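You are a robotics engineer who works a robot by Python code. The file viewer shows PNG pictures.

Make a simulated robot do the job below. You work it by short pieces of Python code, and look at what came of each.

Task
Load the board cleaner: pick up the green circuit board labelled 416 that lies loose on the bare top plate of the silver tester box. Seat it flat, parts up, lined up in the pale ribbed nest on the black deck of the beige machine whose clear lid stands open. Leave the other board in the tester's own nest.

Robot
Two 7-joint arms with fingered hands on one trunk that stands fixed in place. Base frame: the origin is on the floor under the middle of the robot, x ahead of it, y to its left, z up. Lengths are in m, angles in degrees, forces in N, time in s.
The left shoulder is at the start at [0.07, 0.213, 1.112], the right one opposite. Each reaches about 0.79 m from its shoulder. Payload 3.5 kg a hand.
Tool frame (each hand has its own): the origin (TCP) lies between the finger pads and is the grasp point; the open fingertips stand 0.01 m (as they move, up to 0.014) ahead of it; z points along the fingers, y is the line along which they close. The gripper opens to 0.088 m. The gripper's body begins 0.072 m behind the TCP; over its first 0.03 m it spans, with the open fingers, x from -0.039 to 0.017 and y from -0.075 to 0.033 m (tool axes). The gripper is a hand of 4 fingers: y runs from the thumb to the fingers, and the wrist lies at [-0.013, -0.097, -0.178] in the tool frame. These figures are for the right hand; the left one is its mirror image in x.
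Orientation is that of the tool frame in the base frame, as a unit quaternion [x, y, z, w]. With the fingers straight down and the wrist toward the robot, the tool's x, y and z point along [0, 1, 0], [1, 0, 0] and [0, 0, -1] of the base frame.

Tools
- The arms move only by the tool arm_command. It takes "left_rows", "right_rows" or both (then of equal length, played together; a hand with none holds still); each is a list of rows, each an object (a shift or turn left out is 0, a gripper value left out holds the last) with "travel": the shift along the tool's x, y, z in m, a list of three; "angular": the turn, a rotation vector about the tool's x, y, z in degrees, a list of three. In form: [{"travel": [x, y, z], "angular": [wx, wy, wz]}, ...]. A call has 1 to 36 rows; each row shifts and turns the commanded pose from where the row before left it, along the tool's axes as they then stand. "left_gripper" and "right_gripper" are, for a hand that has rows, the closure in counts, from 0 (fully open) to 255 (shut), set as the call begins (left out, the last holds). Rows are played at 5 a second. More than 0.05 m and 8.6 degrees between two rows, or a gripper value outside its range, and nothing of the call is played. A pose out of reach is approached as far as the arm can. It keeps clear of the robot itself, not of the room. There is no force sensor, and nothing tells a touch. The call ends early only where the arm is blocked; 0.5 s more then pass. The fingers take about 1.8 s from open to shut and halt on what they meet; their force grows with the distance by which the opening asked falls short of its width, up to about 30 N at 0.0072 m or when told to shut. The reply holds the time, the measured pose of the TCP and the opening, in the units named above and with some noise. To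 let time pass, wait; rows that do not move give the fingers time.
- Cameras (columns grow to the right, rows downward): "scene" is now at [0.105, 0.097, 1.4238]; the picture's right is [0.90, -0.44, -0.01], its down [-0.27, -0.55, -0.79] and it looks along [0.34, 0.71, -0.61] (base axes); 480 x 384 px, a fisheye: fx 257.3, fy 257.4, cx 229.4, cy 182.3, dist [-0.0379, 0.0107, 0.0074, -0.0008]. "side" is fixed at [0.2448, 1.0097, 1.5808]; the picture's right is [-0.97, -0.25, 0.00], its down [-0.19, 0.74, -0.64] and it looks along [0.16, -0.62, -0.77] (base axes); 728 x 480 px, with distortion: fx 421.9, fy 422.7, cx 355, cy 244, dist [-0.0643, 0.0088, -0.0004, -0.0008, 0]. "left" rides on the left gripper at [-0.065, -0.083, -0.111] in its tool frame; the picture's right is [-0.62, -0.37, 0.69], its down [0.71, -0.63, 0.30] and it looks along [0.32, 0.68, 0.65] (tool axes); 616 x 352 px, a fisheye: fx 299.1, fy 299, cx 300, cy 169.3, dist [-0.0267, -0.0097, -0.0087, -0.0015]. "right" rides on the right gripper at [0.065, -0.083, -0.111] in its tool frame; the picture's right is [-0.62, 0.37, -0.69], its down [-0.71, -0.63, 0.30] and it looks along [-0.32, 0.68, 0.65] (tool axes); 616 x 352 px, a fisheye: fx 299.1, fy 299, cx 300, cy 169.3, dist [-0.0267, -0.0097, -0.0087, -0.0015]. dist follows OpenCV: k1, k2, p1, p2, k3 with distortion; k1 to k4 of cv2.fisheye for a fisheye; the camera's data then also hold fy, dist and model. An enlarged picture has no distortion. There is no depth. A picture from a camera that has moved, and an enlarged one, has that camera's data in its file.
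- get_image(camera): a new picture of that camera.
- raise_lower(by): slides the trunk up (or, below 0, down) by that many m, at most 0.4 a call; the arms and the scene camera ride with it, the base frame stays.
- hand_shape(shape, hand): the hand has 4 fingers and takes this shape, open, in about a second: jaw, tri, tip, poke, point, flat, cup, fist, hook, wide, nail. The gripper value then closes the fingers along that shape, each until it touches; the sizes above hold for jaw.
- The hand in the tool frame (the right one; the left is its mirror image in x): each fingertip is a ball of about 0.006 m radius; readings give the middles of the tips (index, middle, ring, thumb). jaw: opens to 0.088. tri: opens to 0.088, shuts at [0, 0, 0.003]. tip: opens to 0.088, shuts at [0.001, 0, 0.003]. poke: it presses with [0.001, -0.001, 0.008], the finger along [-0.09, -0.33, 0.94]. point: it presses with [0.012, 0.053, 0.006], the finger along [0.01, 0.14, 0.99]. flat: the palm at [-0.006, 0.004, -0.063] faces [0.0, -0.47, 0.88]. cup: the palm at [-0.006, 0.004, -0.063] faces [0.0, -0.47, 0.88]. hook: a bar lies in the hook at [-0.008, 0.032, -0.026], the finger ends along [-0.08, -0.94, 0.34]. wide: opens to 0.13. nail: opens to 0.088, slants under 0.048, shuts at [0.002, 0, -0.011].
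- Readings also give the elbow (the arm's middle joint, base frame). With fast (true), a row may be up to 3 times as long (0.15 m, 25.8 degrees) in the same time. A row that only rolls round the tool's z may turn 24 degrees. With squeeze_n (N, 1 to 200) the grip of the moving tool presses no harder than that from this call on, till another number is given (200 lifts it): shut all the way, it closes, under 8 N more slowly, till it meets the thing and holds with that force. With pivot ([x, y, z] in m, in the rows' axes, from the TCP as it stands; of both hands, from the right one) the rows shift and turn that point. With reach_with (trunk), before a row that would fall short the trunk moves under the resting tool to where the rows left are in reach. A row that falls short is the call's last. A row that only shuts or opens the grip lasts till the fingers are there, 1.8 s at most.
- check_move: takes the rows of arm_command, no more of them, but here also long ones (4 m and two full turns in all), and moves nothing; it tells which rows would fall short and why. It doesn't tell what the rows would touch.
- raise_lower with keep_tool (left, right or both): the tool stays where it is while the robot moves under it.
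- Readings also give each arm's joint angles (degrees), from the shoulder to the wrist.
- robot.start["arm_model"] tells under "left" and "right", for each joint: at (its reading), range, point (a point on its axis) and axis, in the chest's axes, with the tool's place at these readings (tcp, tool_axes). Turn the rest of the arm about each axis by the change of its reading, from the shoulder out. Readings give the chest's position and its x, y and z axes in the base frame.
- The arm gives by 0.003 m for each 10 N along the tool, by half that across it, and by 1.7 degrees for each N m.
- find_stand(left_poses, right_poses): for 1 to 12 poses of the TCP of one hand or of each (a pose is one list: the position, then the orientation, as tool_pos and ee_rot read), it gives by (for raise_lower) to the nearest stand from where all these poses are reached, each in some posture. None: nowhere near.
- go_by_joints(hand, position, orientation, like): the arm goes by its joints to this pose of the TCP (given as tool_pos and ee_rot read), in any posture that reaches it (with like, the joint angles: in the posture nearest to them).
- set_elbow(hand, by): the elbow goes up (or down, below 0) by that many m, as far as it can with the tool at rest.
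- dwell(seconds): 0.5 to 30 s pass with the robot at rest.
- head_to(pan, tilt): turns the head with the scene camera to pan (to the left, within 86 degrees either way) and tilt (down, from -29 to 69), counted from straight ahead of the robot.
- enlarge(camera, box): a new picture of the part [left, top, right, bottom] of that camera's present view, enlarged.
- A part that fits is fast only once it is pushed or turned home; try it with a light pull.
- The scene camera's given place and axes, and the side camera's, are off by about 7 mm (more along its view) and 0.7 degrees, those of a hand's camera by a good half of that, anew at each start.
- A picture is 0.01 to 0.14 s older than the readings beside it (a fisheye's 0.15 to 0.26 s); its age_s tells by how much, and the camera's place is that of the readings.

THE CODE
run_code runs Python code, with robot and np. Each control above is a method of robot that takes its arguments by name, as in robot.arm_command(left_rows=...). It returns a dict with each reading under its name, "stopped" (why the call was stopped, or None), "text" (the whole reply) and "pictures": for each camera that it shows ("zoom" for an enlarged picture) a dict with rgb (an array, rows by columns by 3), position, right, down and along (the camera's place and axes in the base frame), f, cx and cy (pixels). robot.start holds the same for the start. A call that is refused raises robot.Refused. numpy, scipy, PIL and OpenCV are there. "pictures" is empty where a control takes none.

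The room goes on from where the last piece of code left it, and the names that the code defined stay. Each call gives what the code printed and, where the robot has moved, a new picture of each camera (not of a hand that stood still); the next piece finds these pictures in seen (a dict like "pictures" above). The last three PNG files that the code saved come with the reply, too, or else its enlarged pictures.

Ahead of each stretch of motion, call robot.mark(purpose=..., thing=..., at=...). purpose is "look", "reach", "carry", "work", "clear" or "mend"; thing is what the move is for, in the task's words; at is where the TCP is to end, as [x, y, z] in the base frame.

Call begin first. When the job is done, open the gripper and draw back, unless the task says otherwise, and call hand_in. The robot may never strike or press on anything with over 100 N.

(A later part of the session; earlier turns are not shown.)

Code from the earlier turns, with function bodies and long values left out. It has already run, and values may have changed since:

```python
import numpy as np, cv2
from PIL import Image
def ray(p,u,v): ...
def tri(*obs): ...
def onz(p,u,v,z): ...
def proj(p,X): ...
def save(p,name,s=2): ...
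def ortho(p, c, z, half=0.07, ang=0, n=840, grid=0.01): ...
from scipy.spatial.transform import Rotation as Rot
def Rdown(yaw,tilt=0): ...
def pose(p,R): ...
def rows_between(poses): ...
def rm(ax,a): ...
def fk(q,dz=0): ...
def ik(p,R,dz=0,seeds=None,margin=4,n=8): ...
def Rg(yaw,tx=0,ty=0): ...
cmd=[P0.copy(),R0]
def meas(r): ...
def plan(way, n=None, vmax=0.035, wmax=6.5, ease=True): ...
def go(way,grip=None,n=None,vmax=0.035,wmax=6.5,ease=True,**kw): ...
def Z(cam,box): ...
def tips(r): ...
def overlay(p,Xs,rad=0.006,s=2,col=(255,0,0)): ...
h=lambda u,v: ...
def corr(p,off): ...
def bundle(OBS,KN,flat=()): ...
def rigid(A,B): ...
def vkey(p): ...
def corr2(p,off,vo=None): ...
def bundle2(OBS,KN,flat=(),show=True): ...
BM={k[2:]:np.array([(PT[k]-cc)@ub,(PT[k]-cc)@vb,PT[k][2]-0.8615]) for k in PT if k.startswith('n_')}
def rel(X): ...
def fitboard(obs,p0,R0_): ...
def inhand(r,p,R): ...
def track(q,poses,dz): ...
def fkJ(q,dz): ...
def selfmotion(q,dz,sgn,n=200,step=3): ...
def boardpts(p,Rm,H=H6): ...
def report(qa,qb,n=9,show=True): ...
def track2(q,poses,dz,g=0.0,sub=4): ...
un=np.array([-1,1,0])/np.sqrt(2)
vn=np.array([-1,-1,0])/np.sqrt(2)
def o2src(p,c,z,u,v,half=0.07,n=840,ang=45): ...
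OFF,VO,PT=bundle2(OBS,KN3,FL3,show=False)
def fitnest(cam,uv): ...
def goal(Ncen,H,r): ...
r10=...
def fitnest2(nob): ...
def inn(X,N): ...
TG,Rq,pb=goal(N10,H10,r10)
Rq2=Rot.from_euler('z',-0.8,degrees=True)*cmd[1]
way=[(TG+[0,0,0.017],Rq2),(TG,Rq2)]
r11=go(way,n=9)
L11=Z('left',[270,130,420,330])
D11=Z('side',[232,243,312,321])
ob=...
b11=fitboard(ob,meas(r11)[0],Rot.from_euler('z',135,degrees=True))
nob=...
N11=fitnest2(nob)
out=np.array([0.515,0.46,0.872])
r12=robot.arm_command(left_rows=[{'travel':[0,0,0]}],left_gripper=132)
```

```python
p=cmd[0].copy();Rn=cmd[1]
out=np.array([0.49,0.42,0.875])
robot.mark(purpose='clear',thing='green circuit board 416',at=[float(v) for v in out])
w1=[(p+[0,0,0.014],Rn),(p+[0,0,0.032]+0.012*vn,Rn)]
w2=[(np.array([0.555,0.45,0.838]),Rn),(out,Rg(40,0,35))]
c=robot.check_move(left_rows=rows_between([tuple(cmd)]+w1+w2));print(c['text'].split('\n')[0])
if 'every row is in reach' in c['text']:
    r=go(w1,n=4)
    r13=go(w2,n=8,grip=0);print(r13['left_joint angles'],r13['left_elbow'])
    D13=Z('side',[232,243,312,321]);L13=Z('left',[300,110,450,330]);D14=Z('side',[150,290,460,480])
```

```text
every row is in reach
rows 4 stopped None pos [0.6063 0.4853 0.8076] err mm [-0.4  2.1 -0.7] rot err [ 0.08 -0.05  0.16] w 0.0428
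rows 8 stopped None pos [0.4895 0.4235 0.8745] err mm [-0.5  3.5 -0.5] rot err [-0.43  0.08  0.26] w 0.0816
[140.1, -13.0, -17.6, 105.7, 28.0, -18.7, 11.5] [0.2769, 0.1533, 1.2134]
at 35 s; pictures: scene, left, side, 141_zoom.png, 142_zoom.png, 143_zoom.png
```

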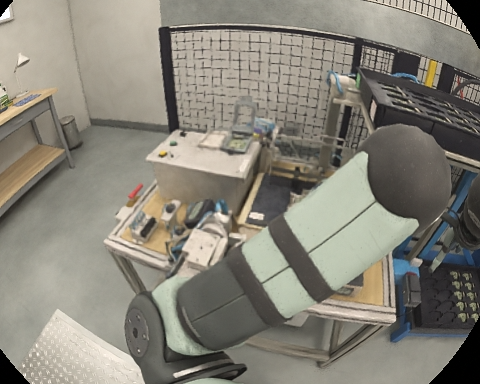

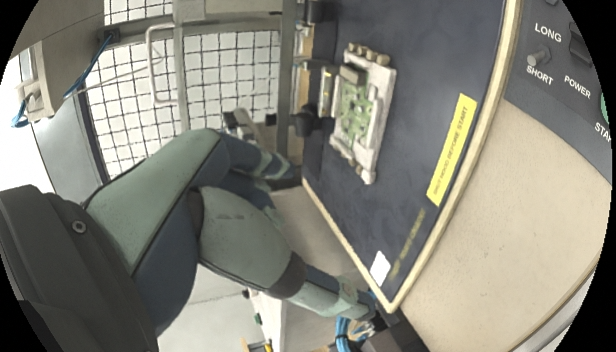

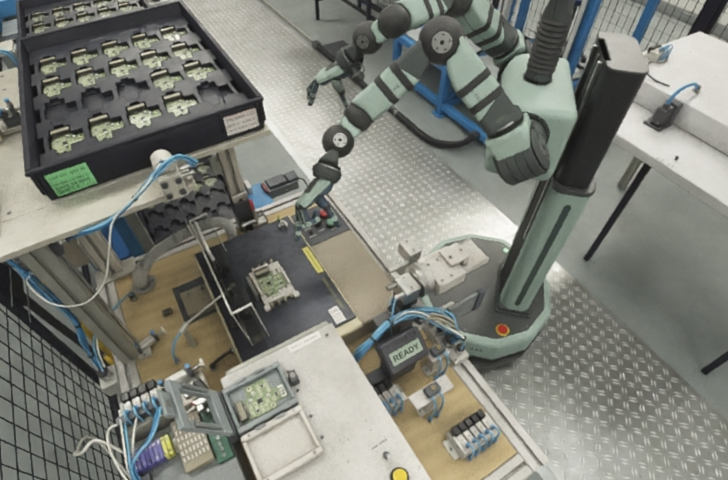

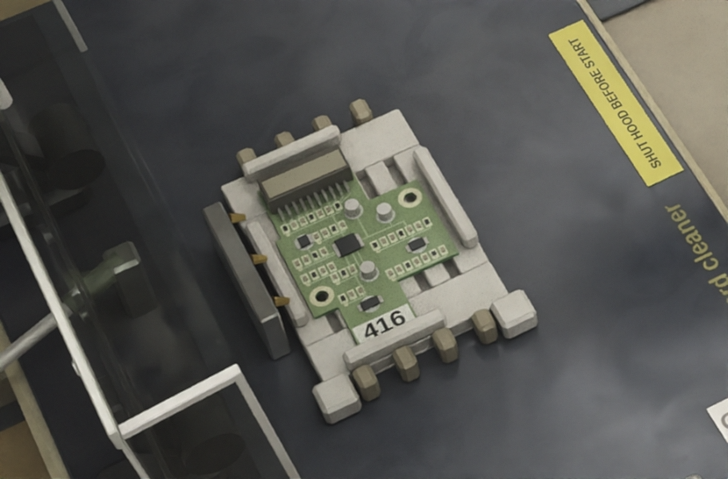

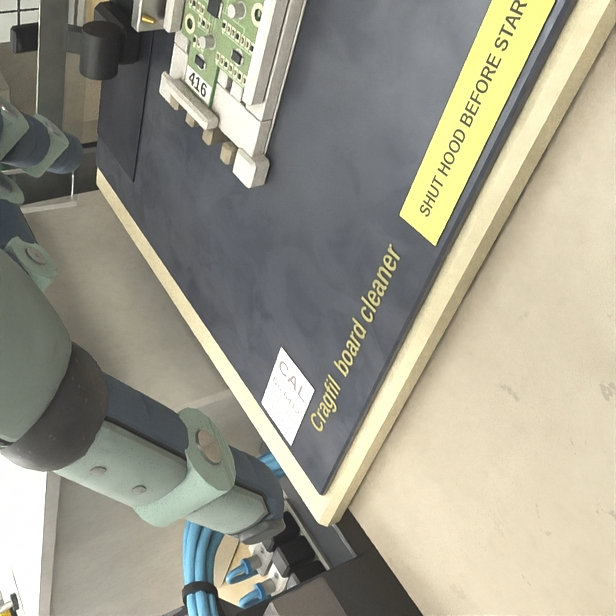

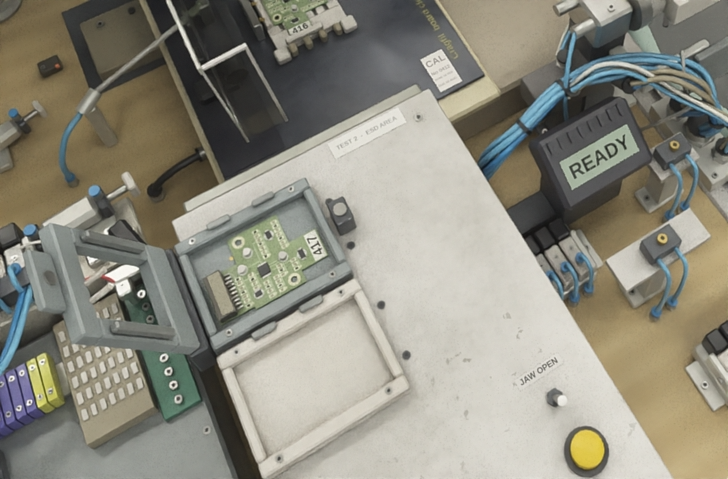

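```python
L14=Z('left',[320,40,410,190]);L14['cam']='left';D13['cam']='side'
a=ortho(corr(D13,OFF),N11,N11[2]+0.0016,ang=45);b=ortho(corr(L14,OFF),N11,N11[2]+0.0016,ang=45)
Image.fromarray(np.hstack([a,b])).save('o1.png');save(L14,'e.png')
```

```text
at 37 s; pictures: o1.png, e.png
```

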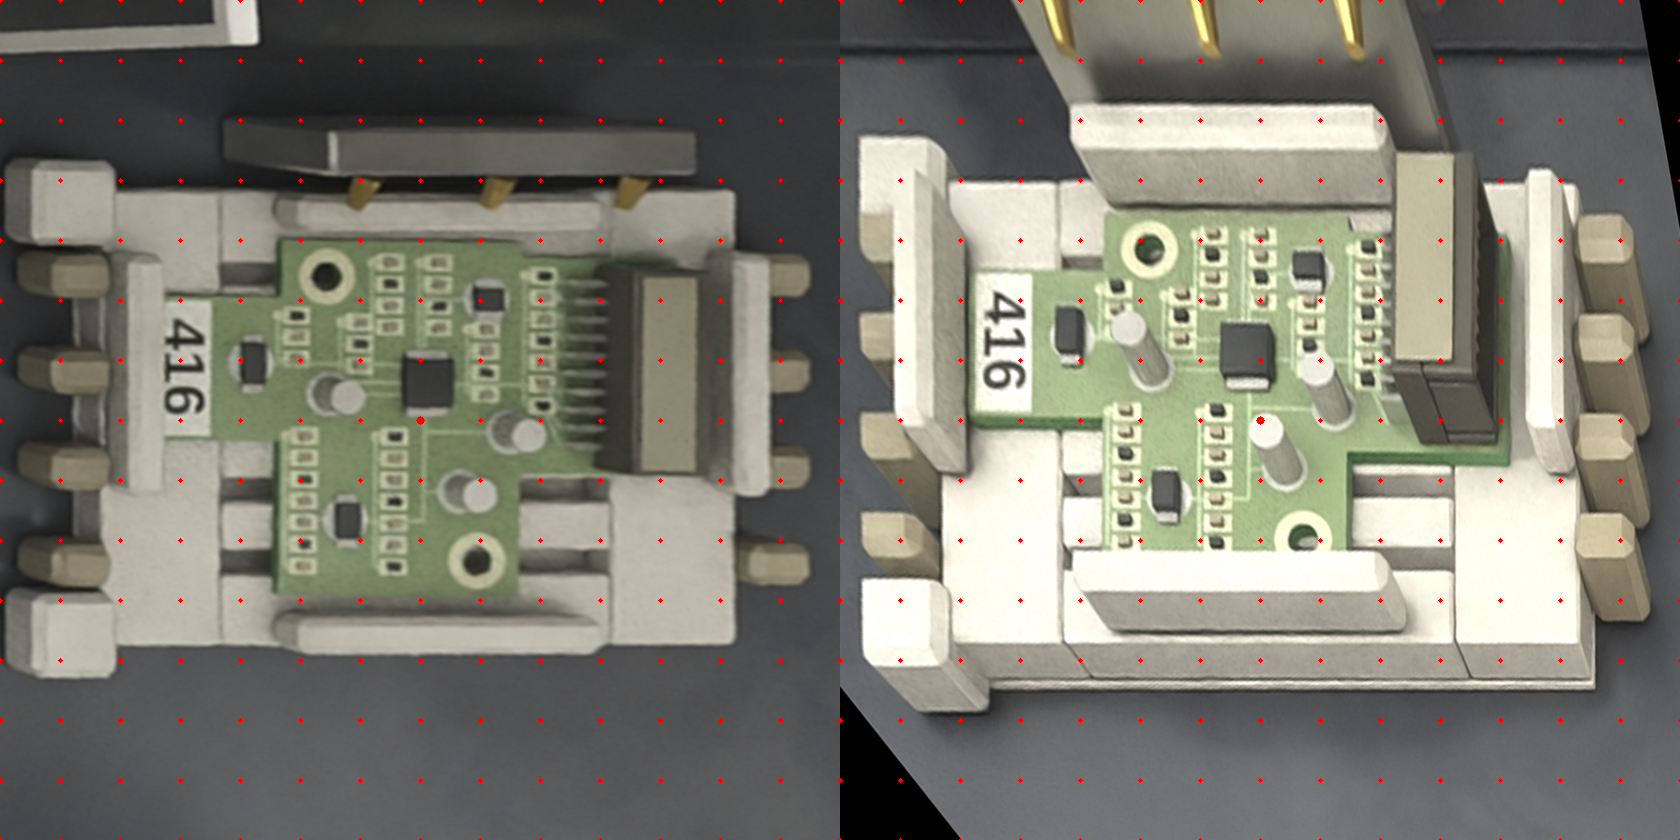

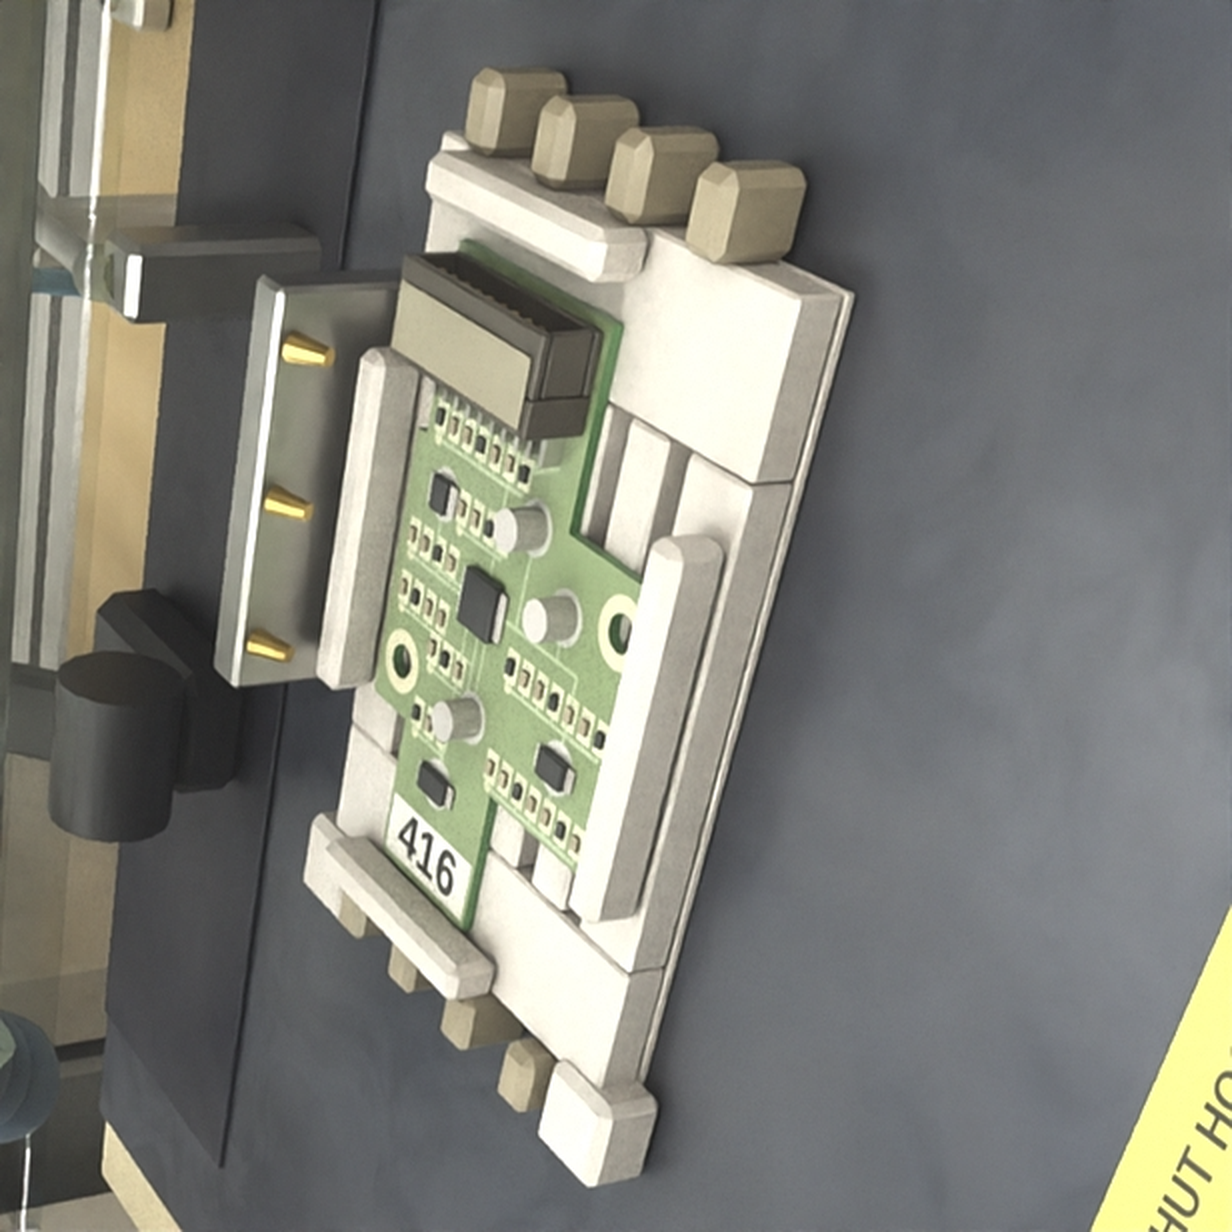

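Request:
hand_in()

```text
Handed in.
```

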